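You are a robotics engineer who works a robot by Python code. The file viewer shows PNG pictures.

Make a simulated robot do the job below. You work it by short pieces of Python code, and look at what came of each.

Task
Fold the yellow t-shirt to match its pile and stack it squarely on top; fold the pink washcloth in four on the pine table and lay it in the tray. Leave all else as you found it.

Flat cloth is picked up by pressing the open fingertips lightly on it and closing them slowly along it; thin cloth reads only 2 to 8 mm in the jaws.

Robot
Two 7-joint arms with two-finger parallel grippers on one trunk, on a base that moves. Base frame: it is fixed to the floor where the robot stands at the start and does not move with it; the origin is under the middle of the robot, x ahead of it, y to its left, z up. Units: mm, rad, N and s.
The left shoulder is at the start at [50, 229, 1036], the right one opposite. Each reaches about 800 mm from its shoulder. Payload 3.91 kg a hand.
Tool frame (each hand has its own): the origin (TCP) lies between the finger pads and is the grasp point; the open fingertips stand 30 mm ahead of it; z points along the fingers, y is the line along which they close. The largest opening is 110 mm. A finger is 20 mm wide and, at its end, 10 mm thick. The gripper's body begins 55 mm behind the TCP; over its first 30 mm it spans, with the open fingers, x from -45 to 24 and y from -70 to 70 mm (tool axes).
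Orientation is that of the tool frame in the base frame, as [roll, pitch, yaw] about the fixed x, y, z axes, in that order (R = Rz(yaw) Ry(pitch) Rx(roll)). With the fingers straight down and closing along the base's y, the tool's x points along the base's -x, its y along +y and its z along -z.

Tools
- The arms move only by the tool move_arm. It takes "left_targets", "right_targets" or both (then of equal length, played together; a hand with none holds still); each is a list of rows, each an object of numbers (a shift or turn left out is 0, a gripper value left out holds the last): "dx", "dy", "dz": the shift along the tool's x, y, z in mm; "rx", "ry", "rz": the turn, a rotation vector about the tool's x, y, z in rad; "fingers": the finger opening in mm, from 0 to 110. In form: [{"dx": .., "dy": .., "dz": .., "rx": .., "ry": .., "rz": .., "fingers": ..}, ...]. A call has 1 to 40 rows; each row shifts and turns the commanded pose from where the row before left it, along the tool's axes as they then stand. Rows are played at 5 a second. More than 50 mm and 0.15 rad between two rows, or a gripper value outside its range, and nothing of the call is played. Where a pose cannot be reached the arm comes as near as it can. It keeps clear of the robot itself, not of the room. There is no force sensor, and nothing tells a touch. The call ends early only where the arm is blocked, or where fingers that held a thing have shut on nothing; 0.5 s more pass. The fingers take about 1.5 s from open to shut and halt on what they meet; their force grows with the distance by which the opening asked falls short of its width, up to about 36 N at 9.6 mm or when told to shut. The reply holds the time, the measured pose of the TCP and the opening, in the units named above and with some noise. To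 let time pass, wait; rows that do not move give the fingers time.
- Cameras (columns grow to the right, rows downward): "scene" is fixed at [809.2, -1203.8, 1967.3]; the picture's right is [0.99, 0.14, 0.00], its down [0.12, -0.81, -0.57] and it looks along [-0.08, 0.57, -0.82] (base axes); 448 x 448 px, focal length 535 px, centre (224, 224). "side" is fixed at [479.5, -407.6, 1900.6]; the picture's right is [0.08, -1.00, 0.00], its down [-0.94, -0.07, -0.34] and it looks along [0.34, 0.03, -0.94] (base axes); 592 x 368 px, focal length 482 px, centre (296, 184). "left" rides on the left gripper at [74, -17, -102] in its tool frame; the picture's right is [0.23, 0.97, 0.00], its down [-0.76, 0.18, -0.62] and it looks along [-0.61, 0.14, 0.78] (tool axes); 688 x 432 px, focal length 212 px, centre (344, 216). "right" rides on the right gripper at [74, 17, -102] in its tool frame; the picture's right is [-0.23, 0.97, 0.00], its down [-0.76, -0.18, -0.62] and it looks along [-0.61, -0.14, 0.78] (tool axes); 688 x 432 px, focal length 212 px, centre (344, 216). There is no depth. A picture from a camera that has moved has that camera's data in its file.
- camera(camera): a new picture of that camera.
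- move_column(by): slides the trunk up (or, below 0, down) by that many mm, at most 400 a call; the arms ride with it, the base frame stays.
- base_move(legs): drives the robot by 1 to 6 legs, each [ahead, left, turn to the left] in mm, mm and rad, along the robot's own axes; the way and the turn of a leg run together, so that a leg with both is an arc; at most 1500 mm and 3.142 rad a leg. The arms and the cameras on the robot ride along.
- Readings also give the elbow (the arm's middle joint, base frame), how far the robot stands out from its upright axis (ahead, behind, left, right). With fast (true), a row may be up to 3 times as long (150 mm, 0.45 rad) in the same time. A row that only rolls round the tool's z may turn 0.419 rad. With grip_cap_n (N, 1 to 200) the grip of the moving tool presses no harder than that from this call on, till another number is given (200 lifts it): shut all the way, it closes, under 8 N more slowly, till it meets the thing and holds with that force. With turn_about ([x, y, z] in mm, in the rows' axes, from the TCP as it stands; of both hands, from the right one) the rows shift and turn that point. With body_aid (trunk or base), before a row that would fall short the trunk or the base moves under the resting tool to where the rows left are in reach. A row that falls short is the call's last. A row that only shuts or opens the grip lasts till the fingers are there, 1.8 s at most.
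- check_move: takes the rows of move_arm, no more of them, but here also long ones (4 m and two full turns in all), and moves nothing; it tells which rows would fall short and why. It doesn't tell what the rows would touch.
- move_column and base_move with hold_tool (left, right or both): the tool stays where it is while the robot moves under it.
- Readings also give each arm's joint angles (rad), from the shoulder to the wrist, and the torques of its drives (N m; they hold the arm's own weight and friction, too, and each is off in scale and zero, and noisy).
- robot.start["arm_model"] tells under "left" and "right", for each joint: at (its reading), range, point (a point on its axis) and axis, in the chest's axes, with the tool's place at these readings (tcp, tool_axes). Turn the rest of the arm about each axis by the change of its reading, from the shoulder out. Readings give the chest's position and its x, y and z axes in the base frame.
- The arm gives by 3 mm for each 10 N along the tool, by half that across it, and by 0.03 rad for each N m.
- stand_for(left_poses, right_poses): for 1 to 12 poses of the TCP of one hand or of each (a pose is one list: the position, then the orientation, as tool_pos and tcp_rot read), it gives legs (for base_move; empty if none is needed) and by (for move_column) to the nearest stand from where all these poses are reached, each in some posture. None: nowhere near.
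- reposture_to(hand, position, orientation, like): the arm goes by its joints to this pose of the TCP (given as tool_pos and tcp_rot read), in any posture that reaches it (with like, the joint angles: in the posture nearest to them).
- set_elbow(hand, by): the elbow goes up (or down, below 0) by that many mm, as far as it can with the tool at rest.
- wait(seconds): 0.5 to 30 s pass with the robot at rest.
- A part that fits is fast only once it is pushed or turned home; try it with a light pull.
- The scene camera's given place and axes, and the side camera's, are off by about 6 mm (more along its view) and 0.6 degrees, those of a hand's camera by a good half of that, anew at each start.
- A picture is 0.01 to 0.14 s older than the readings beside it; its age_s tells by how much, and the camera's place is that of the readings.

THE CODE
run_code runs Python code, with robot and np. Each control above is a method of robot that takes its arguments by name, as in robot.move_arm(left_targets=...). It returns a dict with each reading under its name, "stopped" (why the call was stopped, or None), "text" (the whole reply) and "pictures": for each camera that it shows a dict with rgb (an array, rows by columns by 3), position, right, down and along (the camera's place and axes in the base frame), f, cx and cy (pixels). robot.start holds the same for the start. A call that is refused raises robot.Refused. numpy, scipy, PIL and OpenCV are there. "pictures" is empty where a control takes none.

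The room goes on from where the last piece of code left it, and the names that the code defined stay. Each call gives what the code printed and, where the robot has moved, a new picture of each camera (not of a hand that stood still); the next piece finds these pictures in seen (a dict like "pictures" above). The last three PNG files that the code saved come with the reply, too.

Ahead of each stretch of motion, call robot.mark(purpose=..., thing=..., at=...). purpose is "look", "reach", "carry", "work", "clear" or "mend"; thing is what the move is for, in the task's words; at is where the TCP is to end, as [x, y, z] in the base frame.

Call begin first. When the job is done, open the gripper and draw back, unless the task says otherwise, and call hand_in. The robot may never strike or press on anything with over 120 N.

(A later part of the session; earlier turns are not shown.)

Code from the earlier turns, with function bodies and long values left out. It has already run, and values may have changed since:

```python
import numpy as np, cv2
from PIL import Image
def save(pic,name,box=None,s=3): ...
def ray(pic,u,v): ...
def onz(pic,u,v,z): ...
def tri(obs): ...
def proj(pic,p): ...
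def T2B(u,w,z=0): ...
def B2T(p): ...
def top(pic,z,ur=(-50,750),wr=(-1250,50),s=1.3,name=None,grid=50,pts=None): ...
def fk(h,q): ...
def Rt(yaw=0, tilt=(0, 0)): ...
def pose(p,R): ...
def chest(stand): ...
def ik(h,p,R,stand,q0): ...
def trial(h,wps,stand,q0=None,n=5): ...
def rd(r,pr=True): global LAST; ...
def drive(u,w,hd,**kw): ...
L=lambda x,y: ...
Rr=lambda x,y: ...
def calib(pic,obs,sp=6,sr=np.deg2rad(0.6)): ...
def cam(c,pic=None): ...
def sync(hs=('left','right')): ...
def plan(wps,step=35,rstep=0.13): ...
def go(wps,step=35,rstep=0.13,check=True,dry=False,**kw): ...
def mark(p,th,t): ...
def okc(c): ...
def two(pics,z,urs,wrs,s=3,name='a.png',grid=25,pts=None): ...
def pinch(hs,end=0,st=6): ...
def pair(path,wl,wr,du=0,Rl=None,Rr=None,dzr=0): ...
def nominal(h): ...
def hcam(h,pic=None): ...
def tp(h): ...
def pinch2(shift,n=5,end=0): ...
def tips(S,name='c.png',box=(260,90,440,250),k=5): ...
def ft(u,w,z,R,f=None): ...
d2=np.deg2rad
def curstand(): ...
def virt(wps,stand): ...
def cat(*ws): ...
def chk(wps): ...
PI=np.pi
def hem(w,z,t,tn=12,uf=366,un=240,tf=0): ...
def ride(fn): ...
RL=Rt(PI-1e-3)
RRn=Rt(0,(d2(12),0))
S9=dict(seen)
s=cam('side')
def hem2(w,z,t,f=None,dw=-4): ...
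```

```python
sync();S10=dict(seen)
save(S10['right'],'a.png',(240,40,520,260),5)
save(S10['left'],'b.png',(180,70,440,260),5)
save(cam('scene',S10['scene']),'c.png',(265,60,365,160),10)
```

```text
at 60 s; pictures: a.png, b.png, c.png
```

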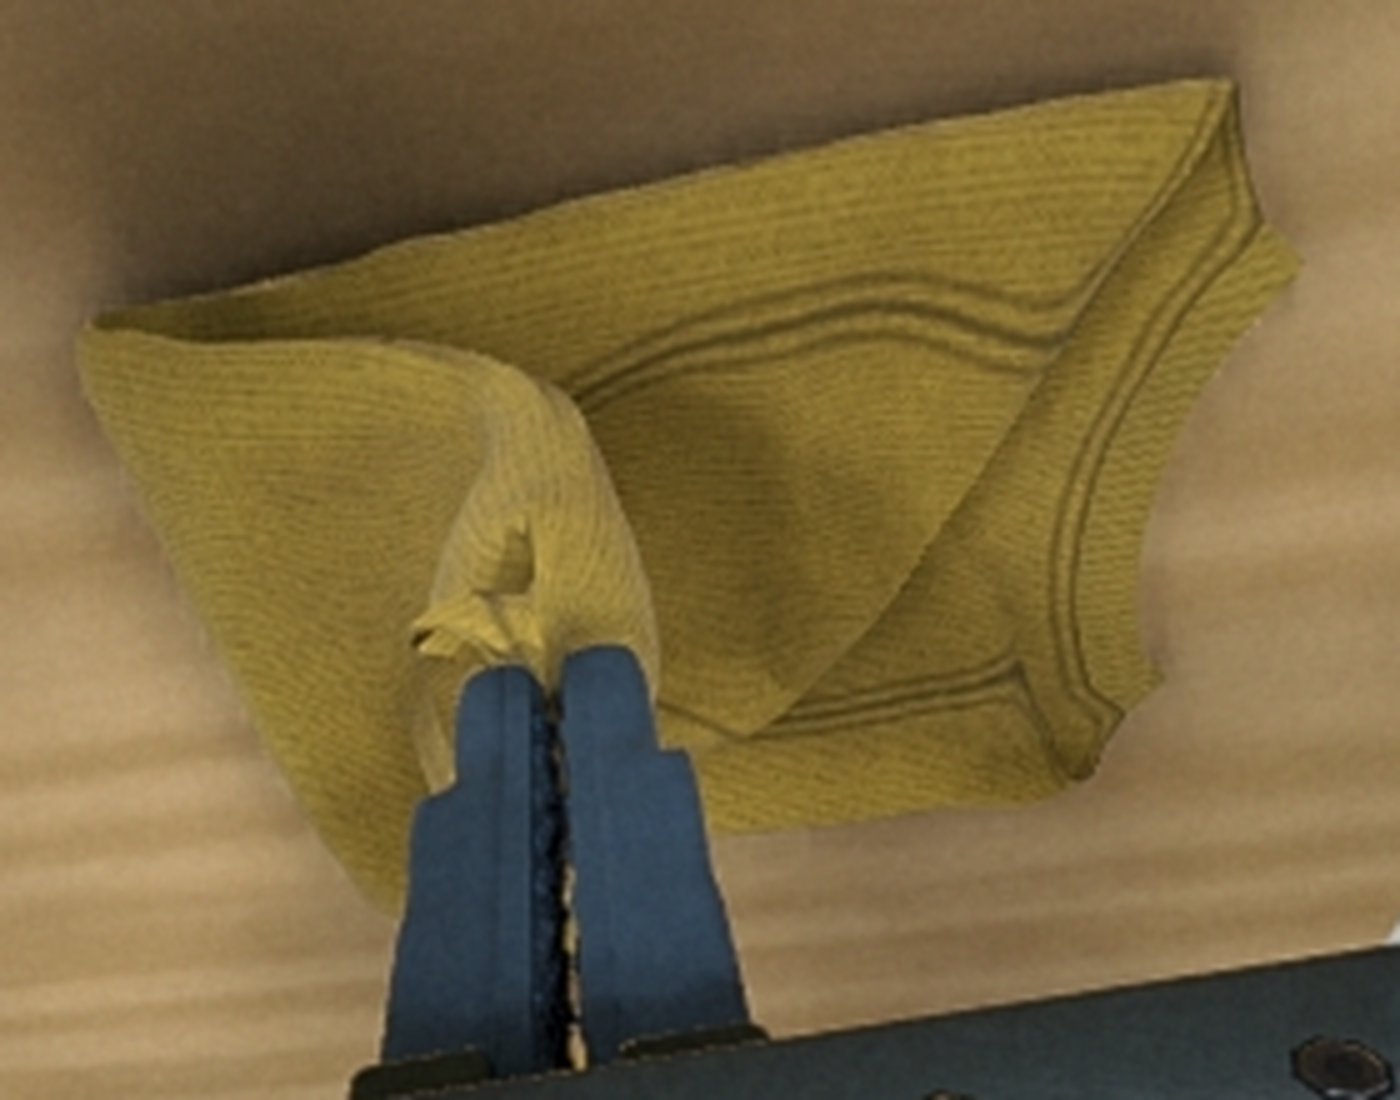

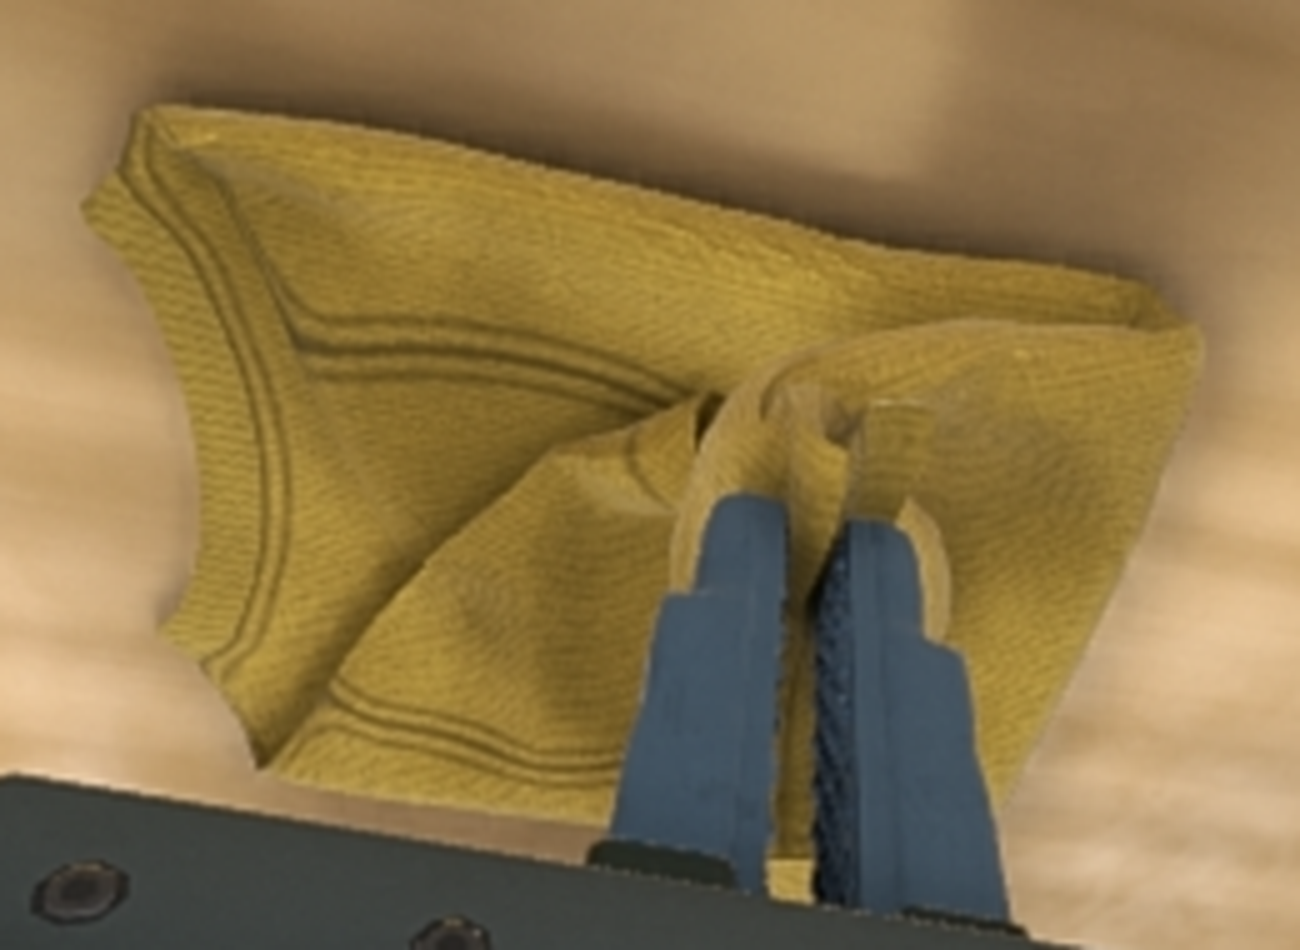

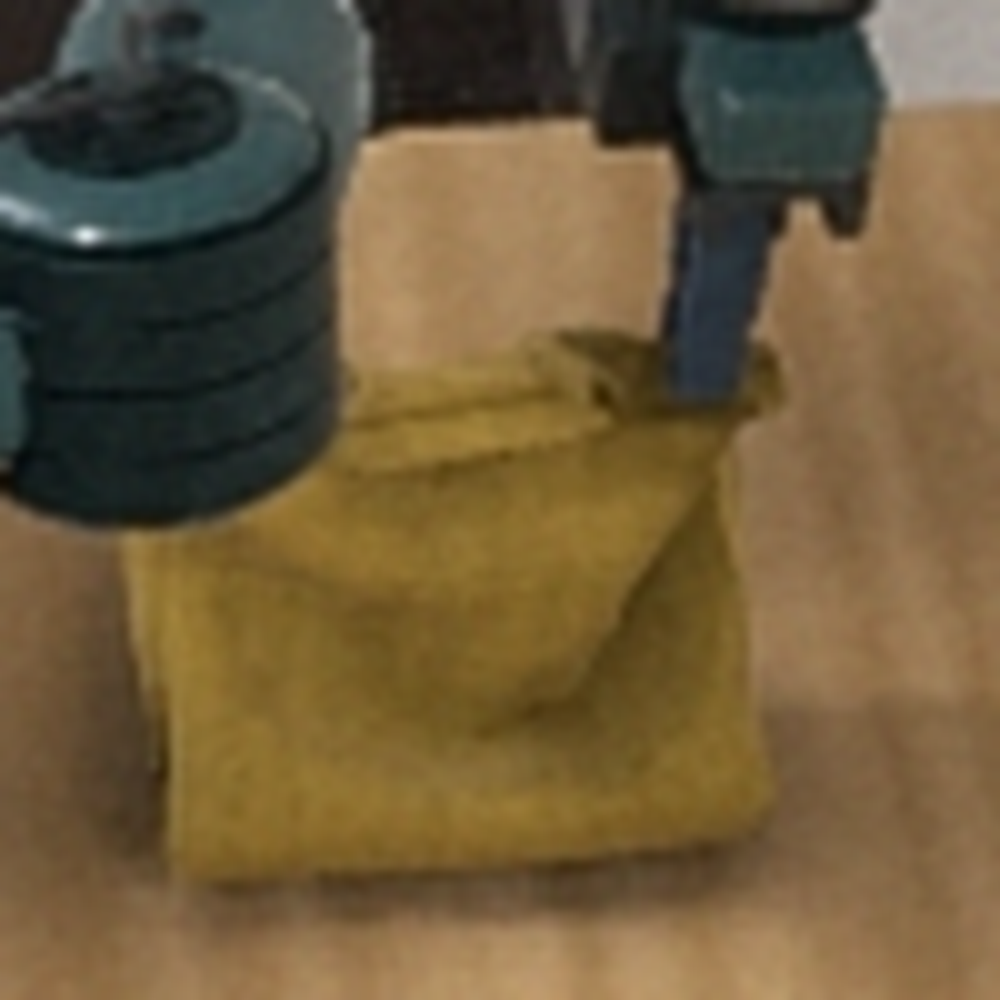

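```python
lay=cat(hem2(-205,872,-12),hem2(-176,838,-21),hem2(-167,814,-24))
chk(cat(lay,hem2(-160,812,-20),hem2(-118,806,0),hem2(-110,860,5)))
r=go(lay,step=[18,16,10],rstep=0.08)
```

```text
every row is in reach
rows 9
left T [ 368.2 -154.3  841.1] w 6.8 q [ 1.35  0.45 -1.57  1.09 -1.34  1.16  0.54] tau [17.   0.1  5.9  1.2  0.2 -0.3  0. ]
right T [ 235.5 -159.3  841.1] w 2.7 q [ 1.53 -0.4  -2.    1.   -1.66  1.58 -1.72] tau [11.7  1.4  3.9 -2.5 -0.2  0.6 -0.2]
base [-208.7 -258.3 1133.3] hd 0.007 clock 62.7
left meas-cmd [ 0.2  0.5 -0.3] rot 0.002
right meas-cmd [-0.4 -0.4  0.3] rot 0.005
at 63 s; pictures: scene, right, left, side
```

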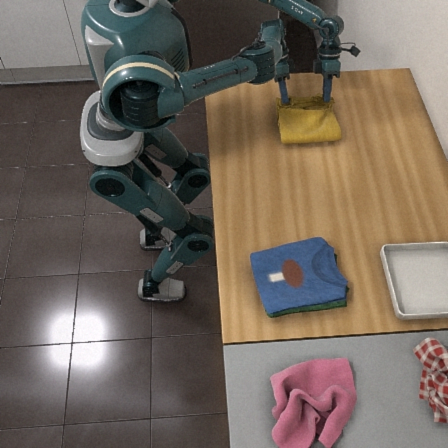

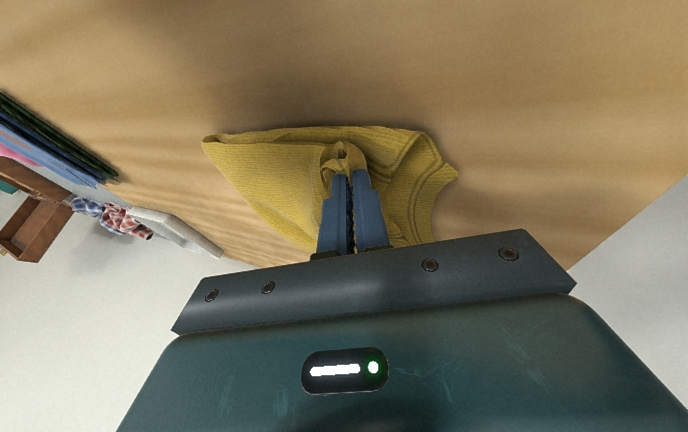

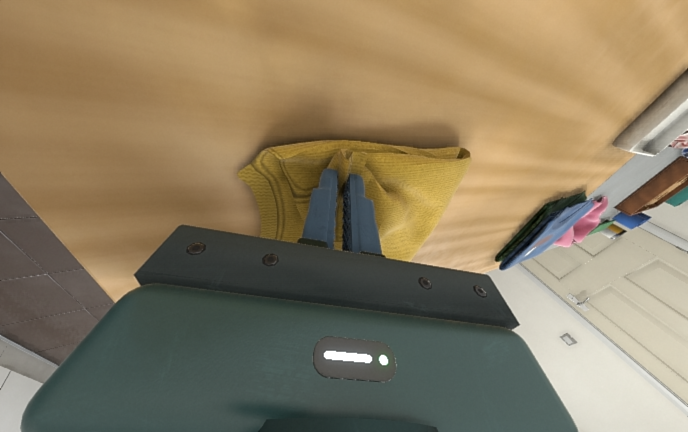

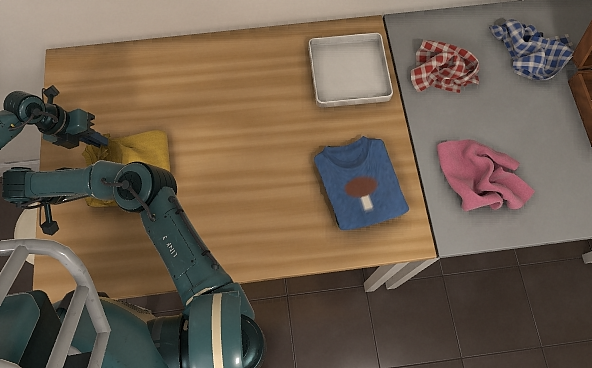

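```python
S11=dict(seen)
two([cam('side',S11['side']),cam('scene',S11['scene'])],797,[(170,430)]*2,[(-370,-70)]*2,s=3,name='a.png')
two([hcam('left',S11['left']),hcam('right',S11['right'])],792,[(170,430)]*2,[(-370,-70)]*2,s=3,name='b.png')
Image.fromarray(np.vstack([np.array(Image.fromarray(S11[h]['rgb']).crop((190,110,490,250)).resize((1500,700),Image.LANCZOS)) for h in('left','right')])).save('c.png')
```

```text
at 63 s; pictures: a.png, b.png, c.png
```

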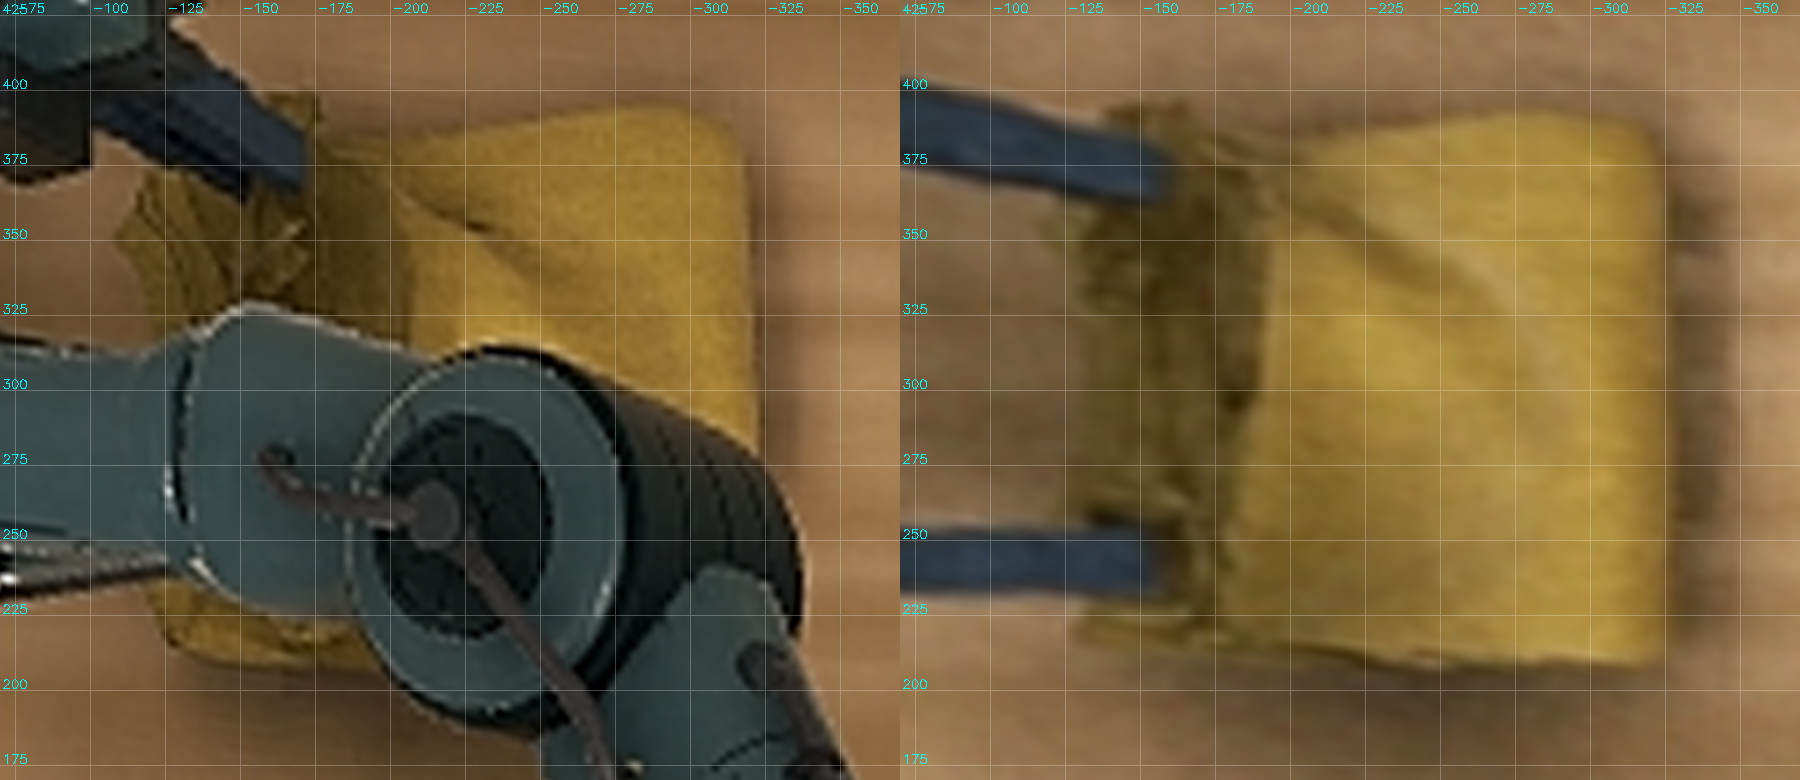

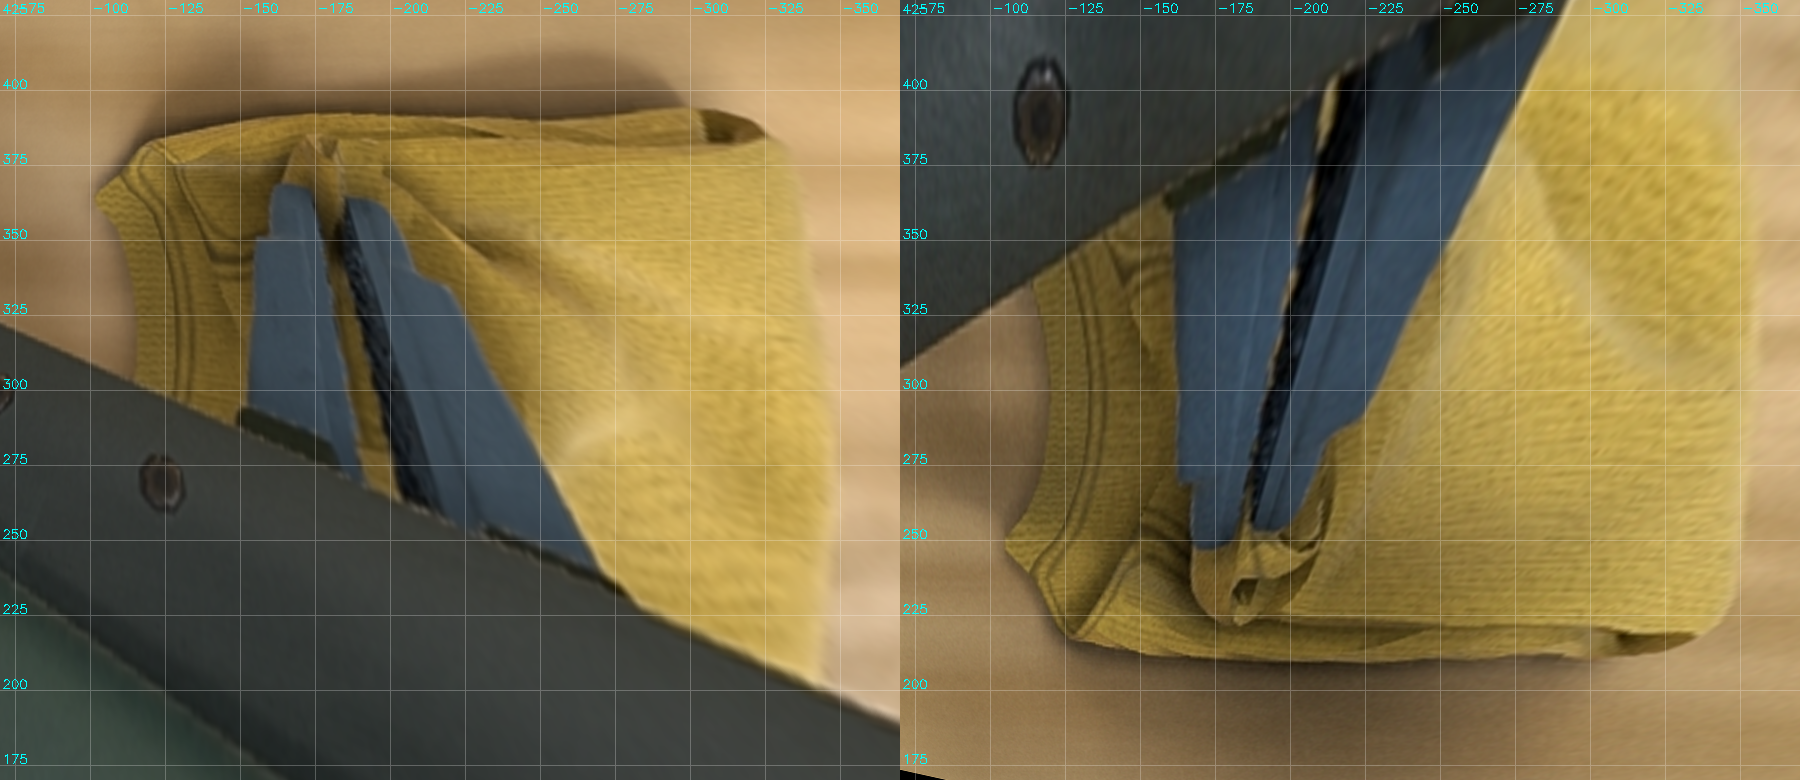

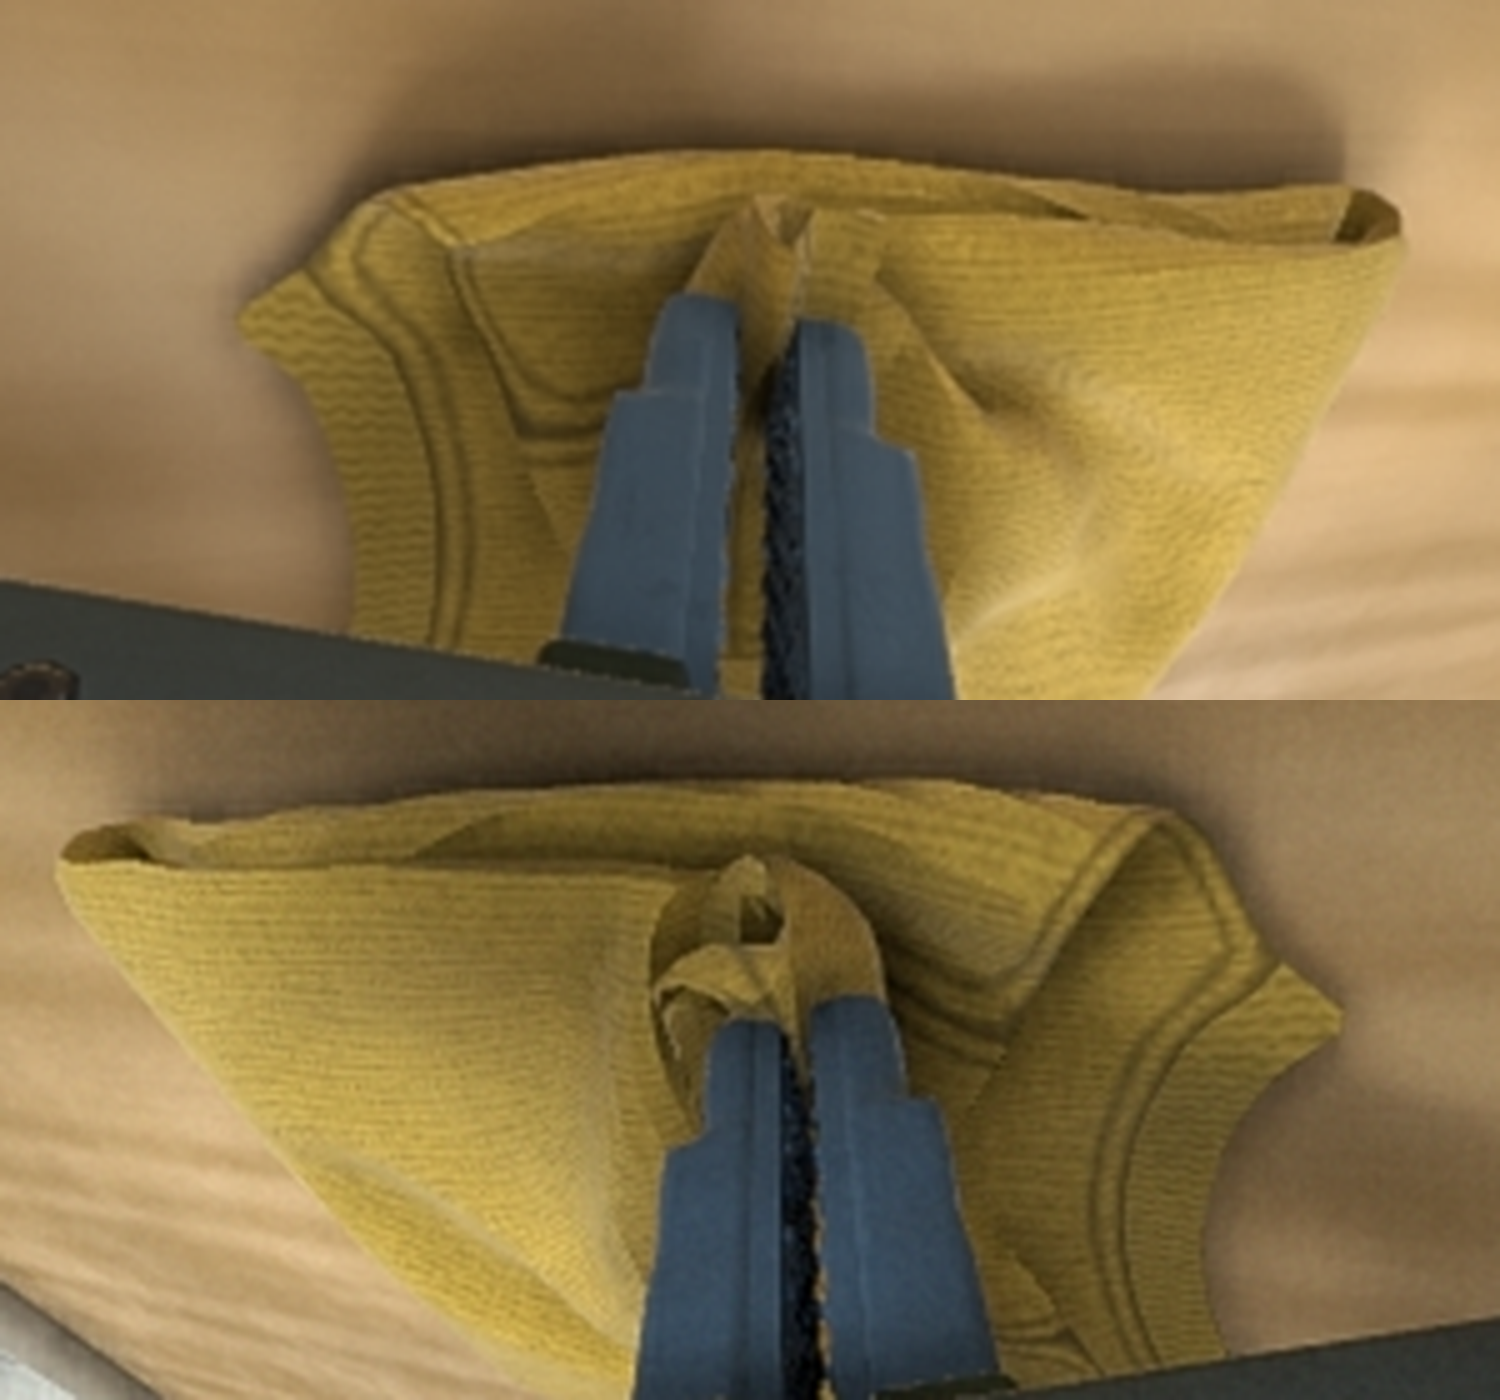

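```python
mark('clear','yellow t-shirt',(368,-116,885))
r=go(cat(hem2(-166,814,-23,22),hem2(-163,813,-20,22),hem2(-122,809,-2,22),hem2(-116,856,4,22)),step=[0.8,2.5,9,22],rstep=0.1)
```

```text
rows 8
left T [ 368.2 -117.6  885.8] w 21.8 q [ 1.56  0.35 -1.76  1.11 -1.54  1.44  0.76] tau [16.8 -0.3  5.4 -0.  -0.1  0.  -0. ]
right T [ 236.  -122.   885.3] w 21.8 q [ 1.59 -0.15 -1.8   1.31 -1.7   1.26 -1.63] tau [12.6  1.8  5.  -1.6 -0.2  0.2 -0.2]
base [-208.8 -258.3 1133.3] hd 0.007 clock 64.8
left meas-cmd [ 0.2  0.5 -0.1] rot 0.005
right meas-cmd [0.3 0.  0. ] rot 0.006
at 65 s; pictures: scene, right, left, side
```

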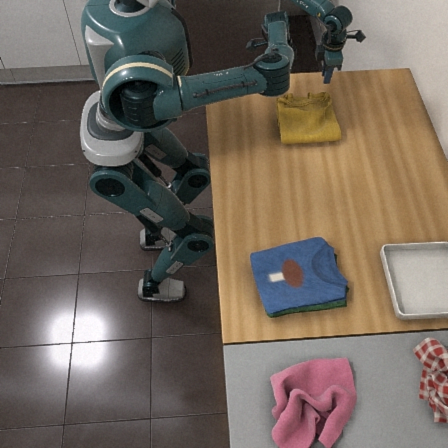

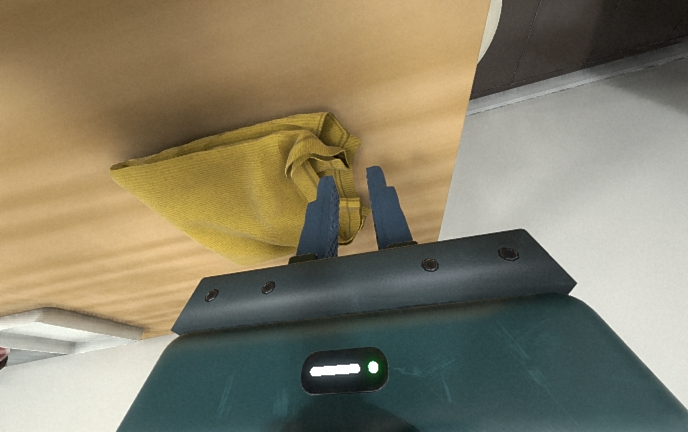

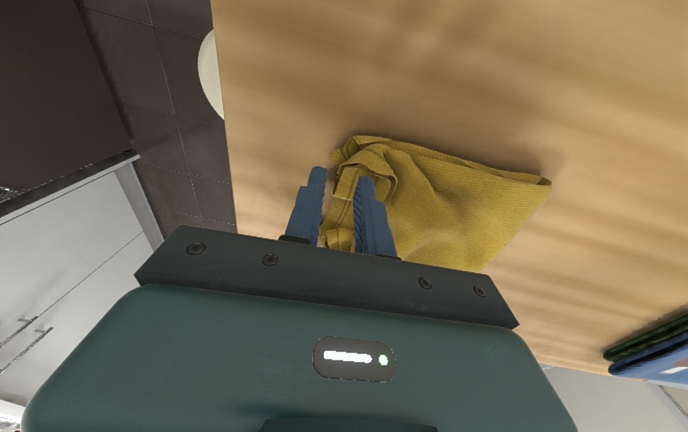

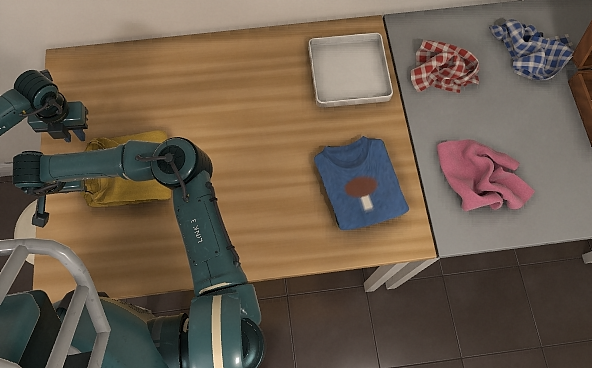

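```python
S12=dict(seen)
save(S12['right'],'a.png',(100,90,400,280),5)
save(S12['left'],'b.png',(290,110,570,290),5)
save(cam('scene',S12['scene']),'c.png',(265,75,355,155),12)
```

```text
at 65 s; pictures: a.png, b.png, c.png
```

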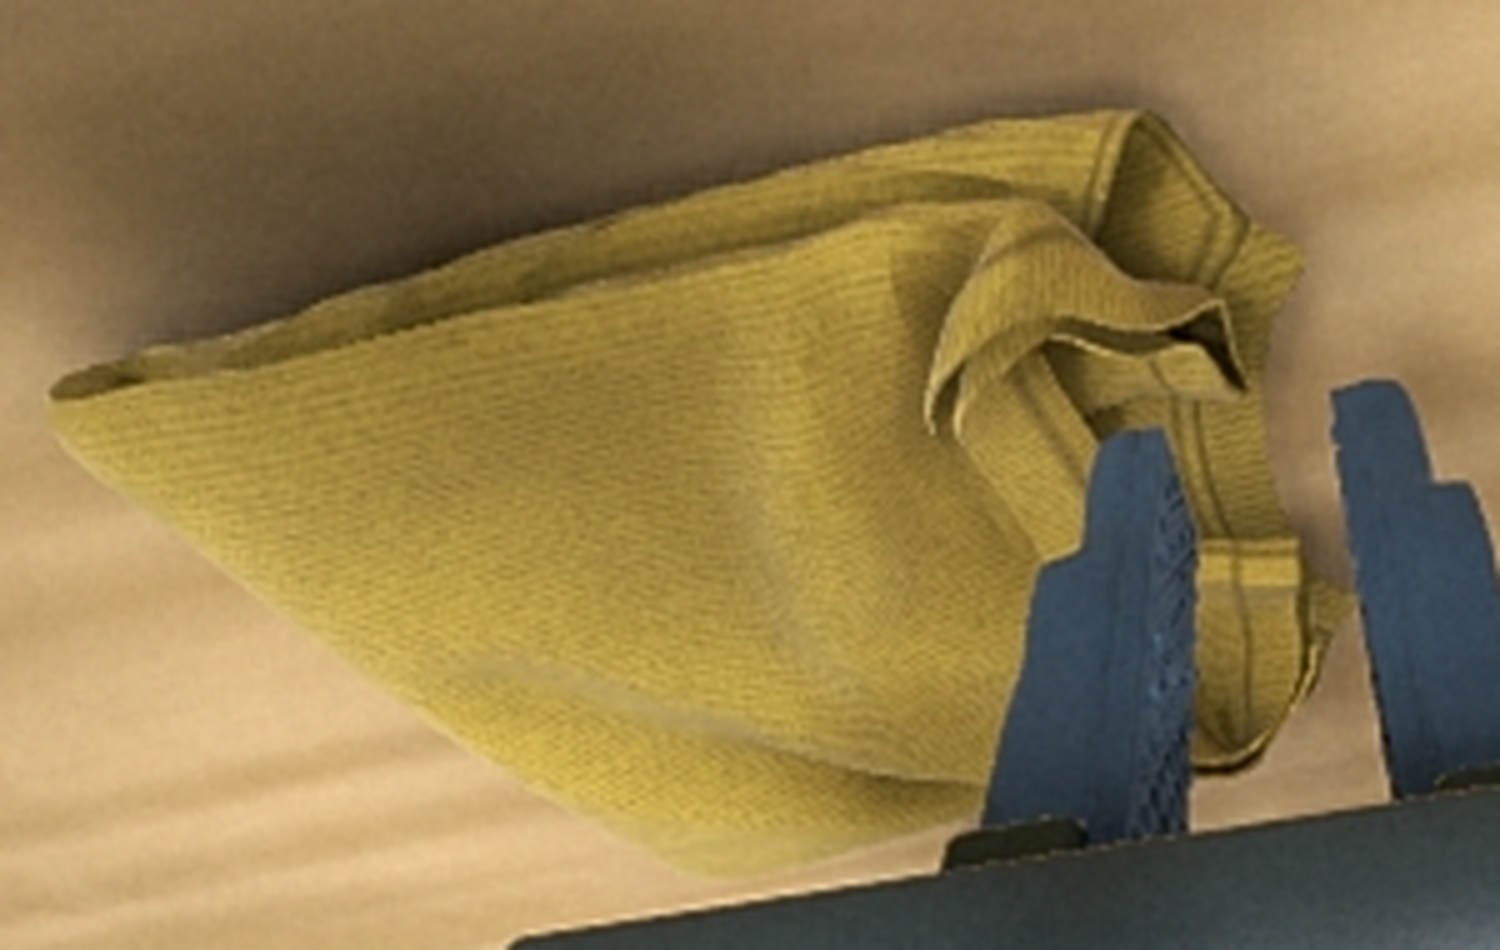

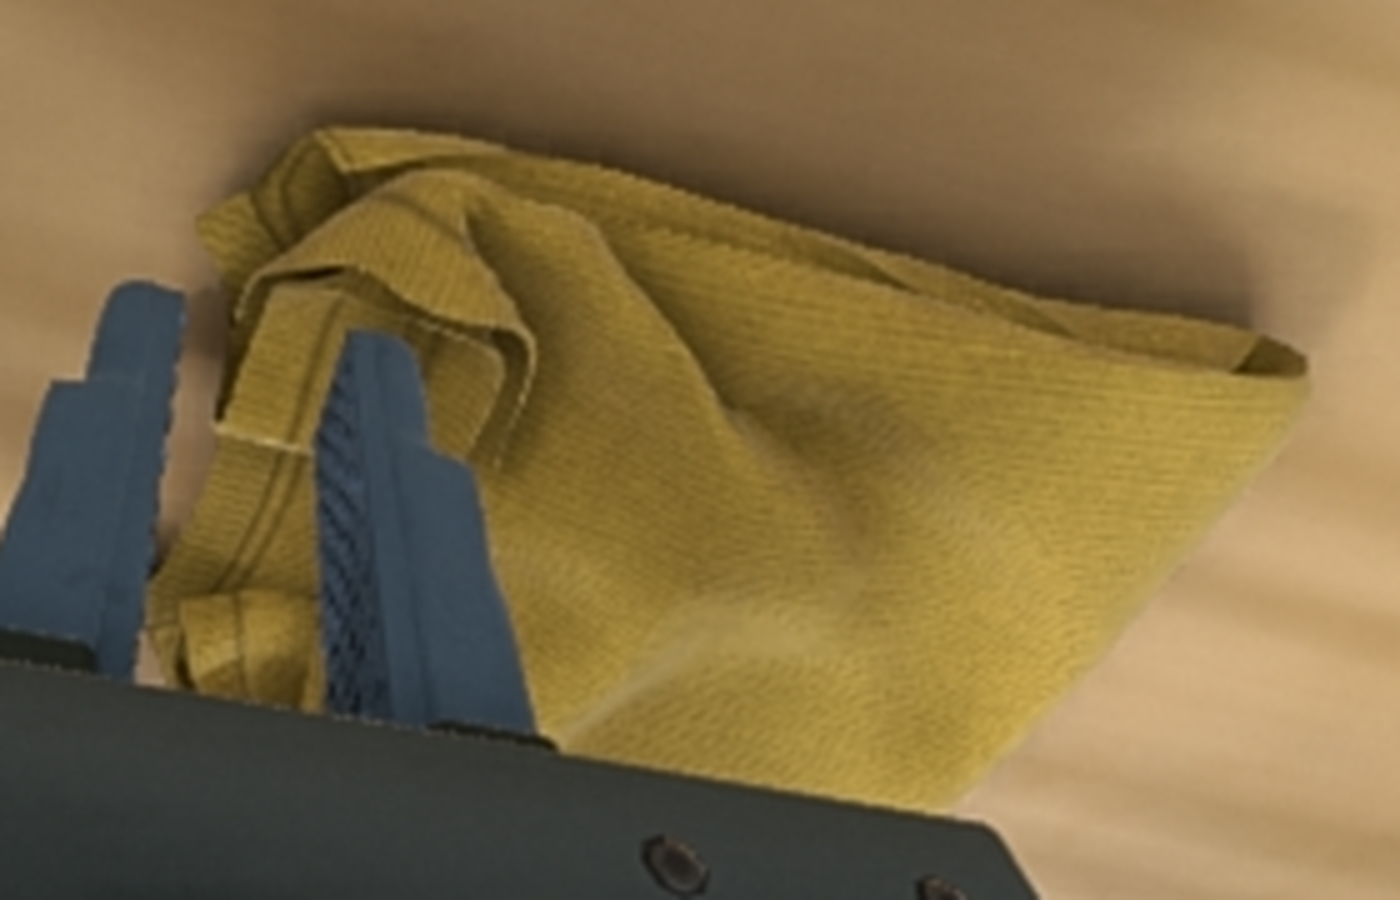

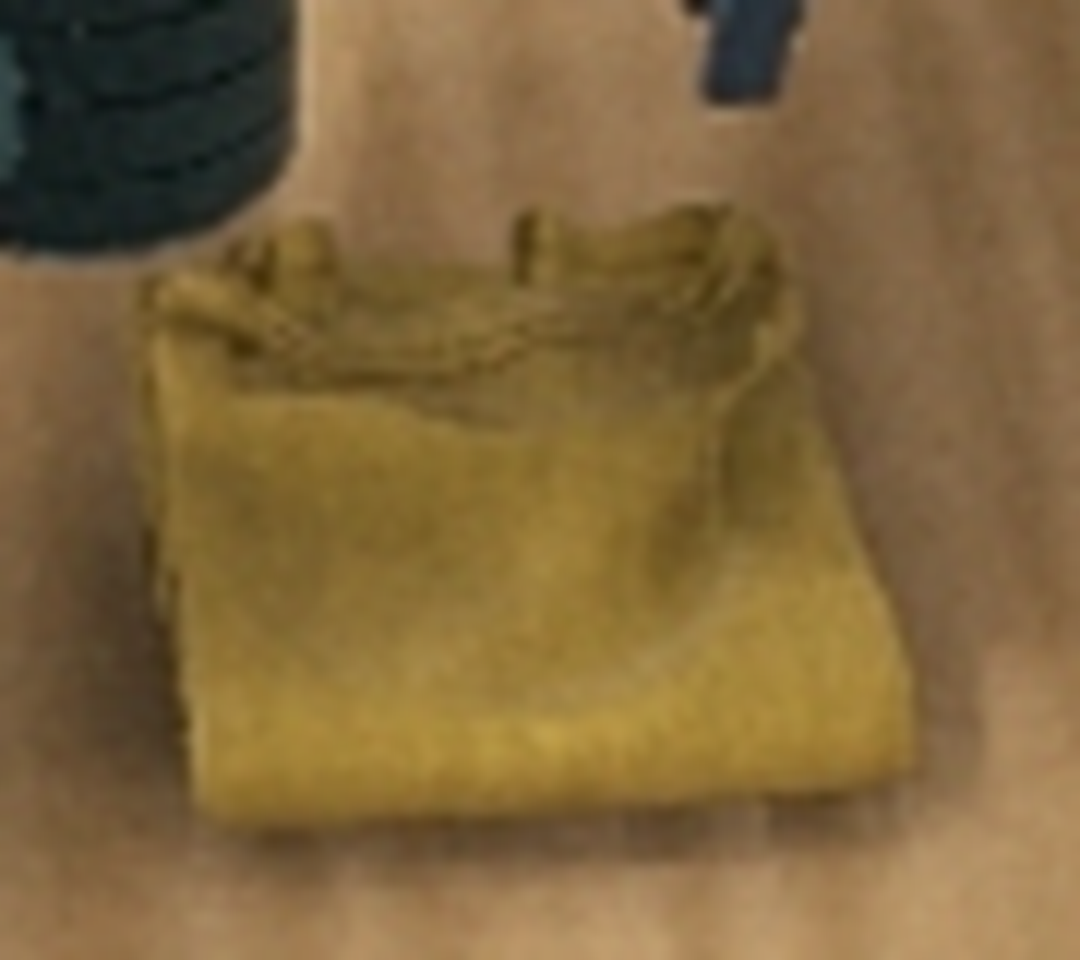

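```python
cl=hcam('left',S12['left']);cr=hcam('right',S12['right']);sc=cam('scene',S12['scene']);sd=cam('side',S12['side'])
l=lambda x,y:(cl,290+x/5,110+y/5);rr=lambda x,y:(cr,100+x/5,90+y/5);ss=lambda x,y:(sc,265+x/12,75+y/12)
for k,o in {'far flap end':[l(217,421),rr(1297,541)],'near flap end':[l(180,600),rr(1243,390)],'near lip':[rr(935,430),ss(250,330)],'near lip2':[rr(935,410),ss(200,300)],'far lip':[l(530,345),ss(735,225)],
 'fold near':[rr(50,395),ss(205,810)],'fold far':[l(1307,365),ss(910,750)],'bump':[l(725,412),rr(860,770)],'collar near':[rr(1303,262),l(148,600)],'collar far':[rr(1352,592),l(197,220)]}.items():
    p,e=tri(o);print(k,B2T(p),e)
two([sc,sd],810,[(170,430)]*2,[(-370,-70)]*2,s=3,name='a.png')
two([cl,cr],810,[(170,430)]*2,[(-370,-70)]*2,s=3,name='b.png')
```

```text
far flap end [ 320.5 -115.5  794.8] [1.9, 1.9]
near flap end [ 271.3 -118.   799. ] [2.9, 2.9]
near lip [ 242.6 -173.6  819.9] [4.5, 4.5]
near lip2 [ 231.1 -169.1  827.9] [6.3, 6.3]
far lip [ 367.9 -158.7  828.6] [3.0, 3.0]
fold near [ 211.7 -320.9  796.7] [0.9, 0.9]
fold far [ 389.2 -312.3  795.4] [1.8, 1.8]
bump [ 350.5 -226.2  803.3] [14.5, 14.5]
collar near [ 256.1 -105.9  785.1] [1.6, 1.6]
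collar far [ 357.9 -103.2  781.7] [3.0, 3.0]
at 65 s; pictures: a.png, b.png
```

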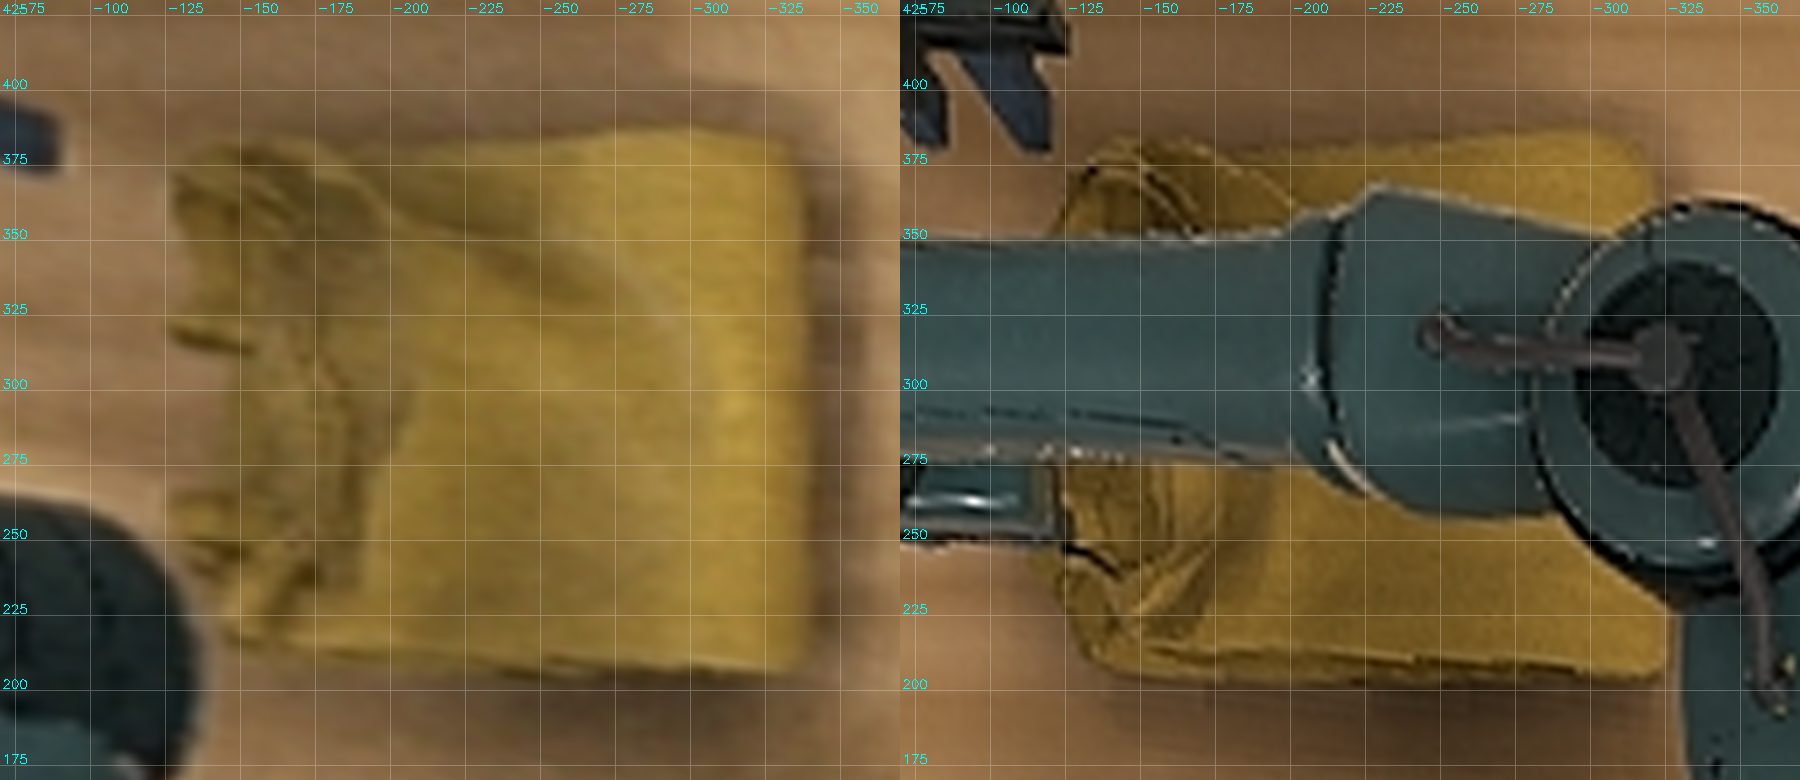

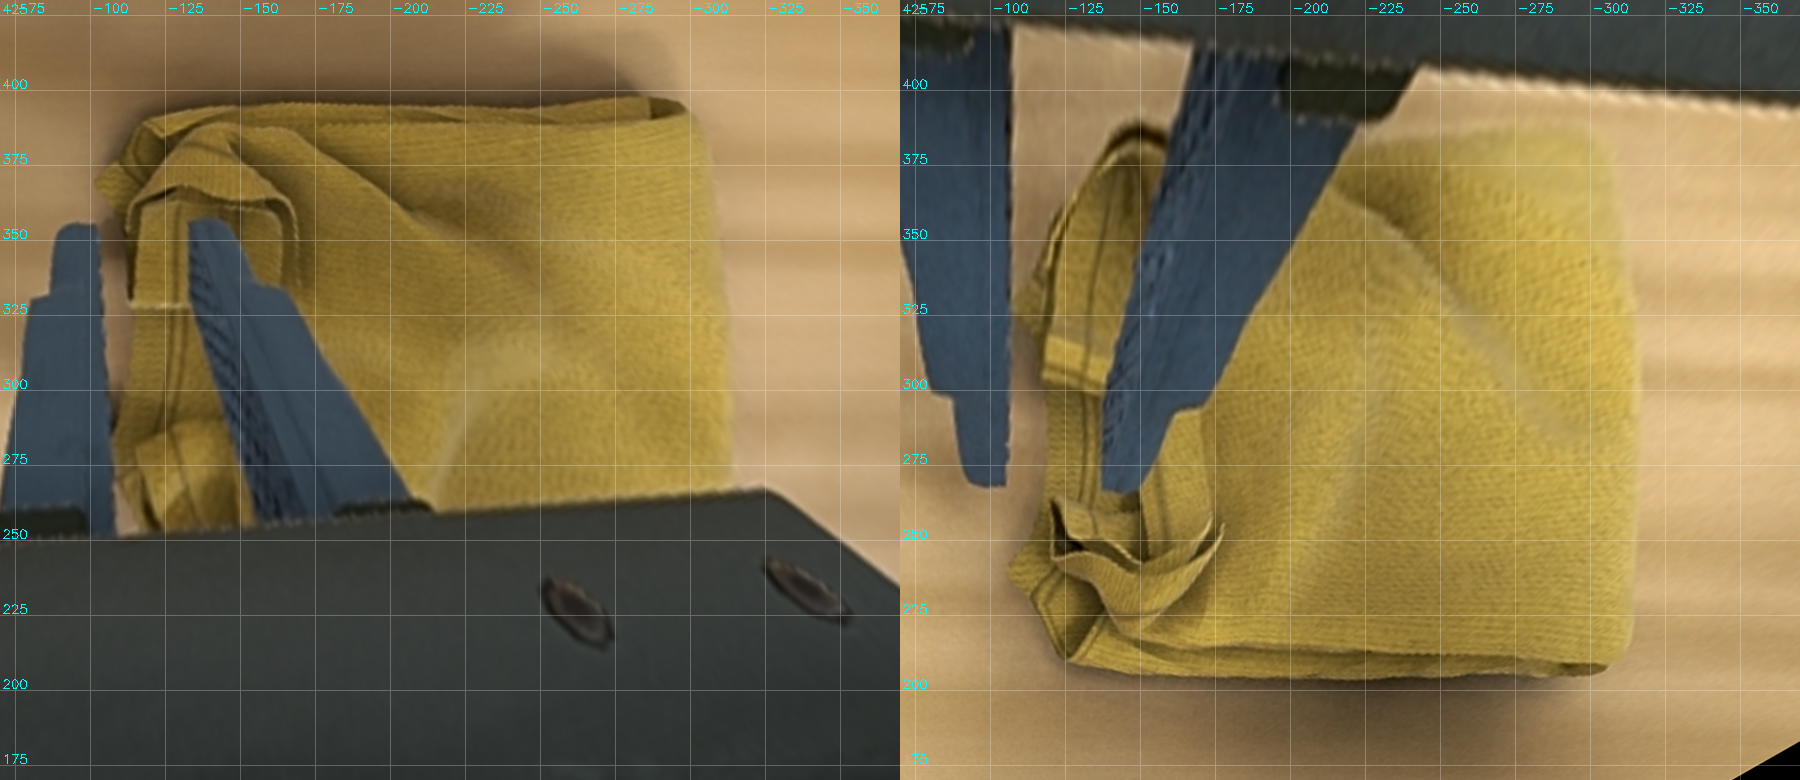

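```python
def hem3(w,z,t=0,f=None,uf=352,un=256,tn=21): return {'left':[ft(uf,w,z,Rt(PI-1e-3,(0,d2(t))),f)],'right':[ft(un,w-4,z-1,Rt(0,(d2(tn),d2(t))),f)]}
mark('work','yellow t-shirt',(352,-112,833))
r=go(cat(hem3(-180,850,0,14),hem3(-208,828,0),hem3(-202,812),hem3(-160,806),hem3(-118,803),hem3(-112,845)),step=[28,18,10,12,12,20])
```

```text
rows 16
left T [ 351.8 -111.9  874.7] w 13.8 q [ 1.54  0.44 -1.76  1.22 -1.53  1.37  0.78] tau [17.2  0.7  6.2  0.7  0.1  0.1 -0. ]
right T [ 245.2 -116.   871.7] w 13.8 q [ 1.59 -0.23 -1.88  1.29 -1.84  1.27 -1.52] tau [12.2  1.3  4.7 -1.6 -0.4  0.2 -0.2]
base [-208.8 -258.3 1137.1] hd 0.007 clock 68.9
left meas-cmd [-0.2  0.1 -0.3] rot 0.002
right meas-cmd [-0.1  0.  -0.3] rot 0.006
at 69 s; pictures: scene, right, left, side
```

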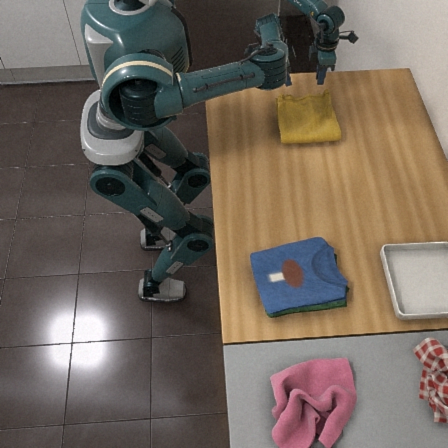

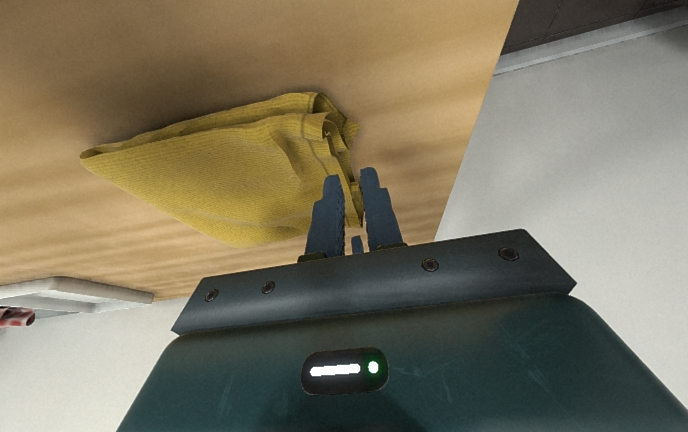

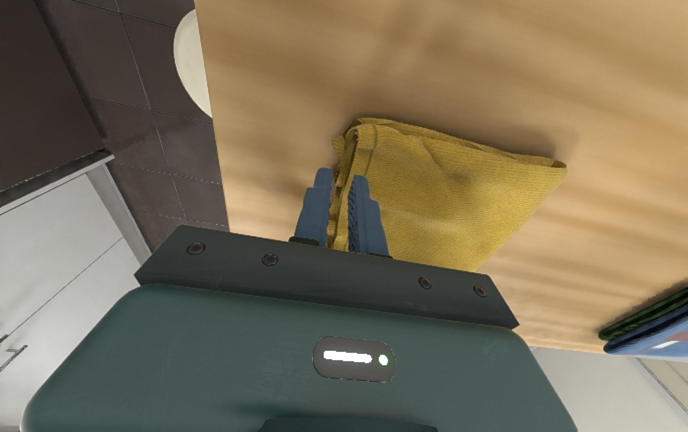

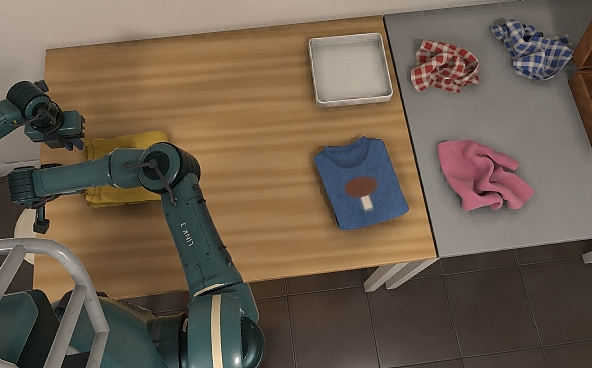

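```python
S13=dict(seen)
cl=hcam('left',S13['left']);cr=hcam('right',S13['right']);sc=cam('scene',S13['scene']);sd=cam('side',S13['side'])
Image.fromarray(np.vstack([np.array(Image.fromarray(S13['left']['rgb']).crop((290,100,590,280)).resize((1350,810),Image.LANCZOS)),np.array(Image.fromarray(S13['right']['rgb']).crop((70,75,370,255)).resize((1350,810),Image.LANCZOS))])).save('c.png')
two([sc,sd],798,[(170,430)]*2,[(-370,-70)]*2,s=3,name='a.png')
two([cl,cr],798,[(170,430)]*2,[(-370,-70)]*2,s=3,name='b.png')
```

```text
at 69 s; pictures: c.png, a.png, b.png
```

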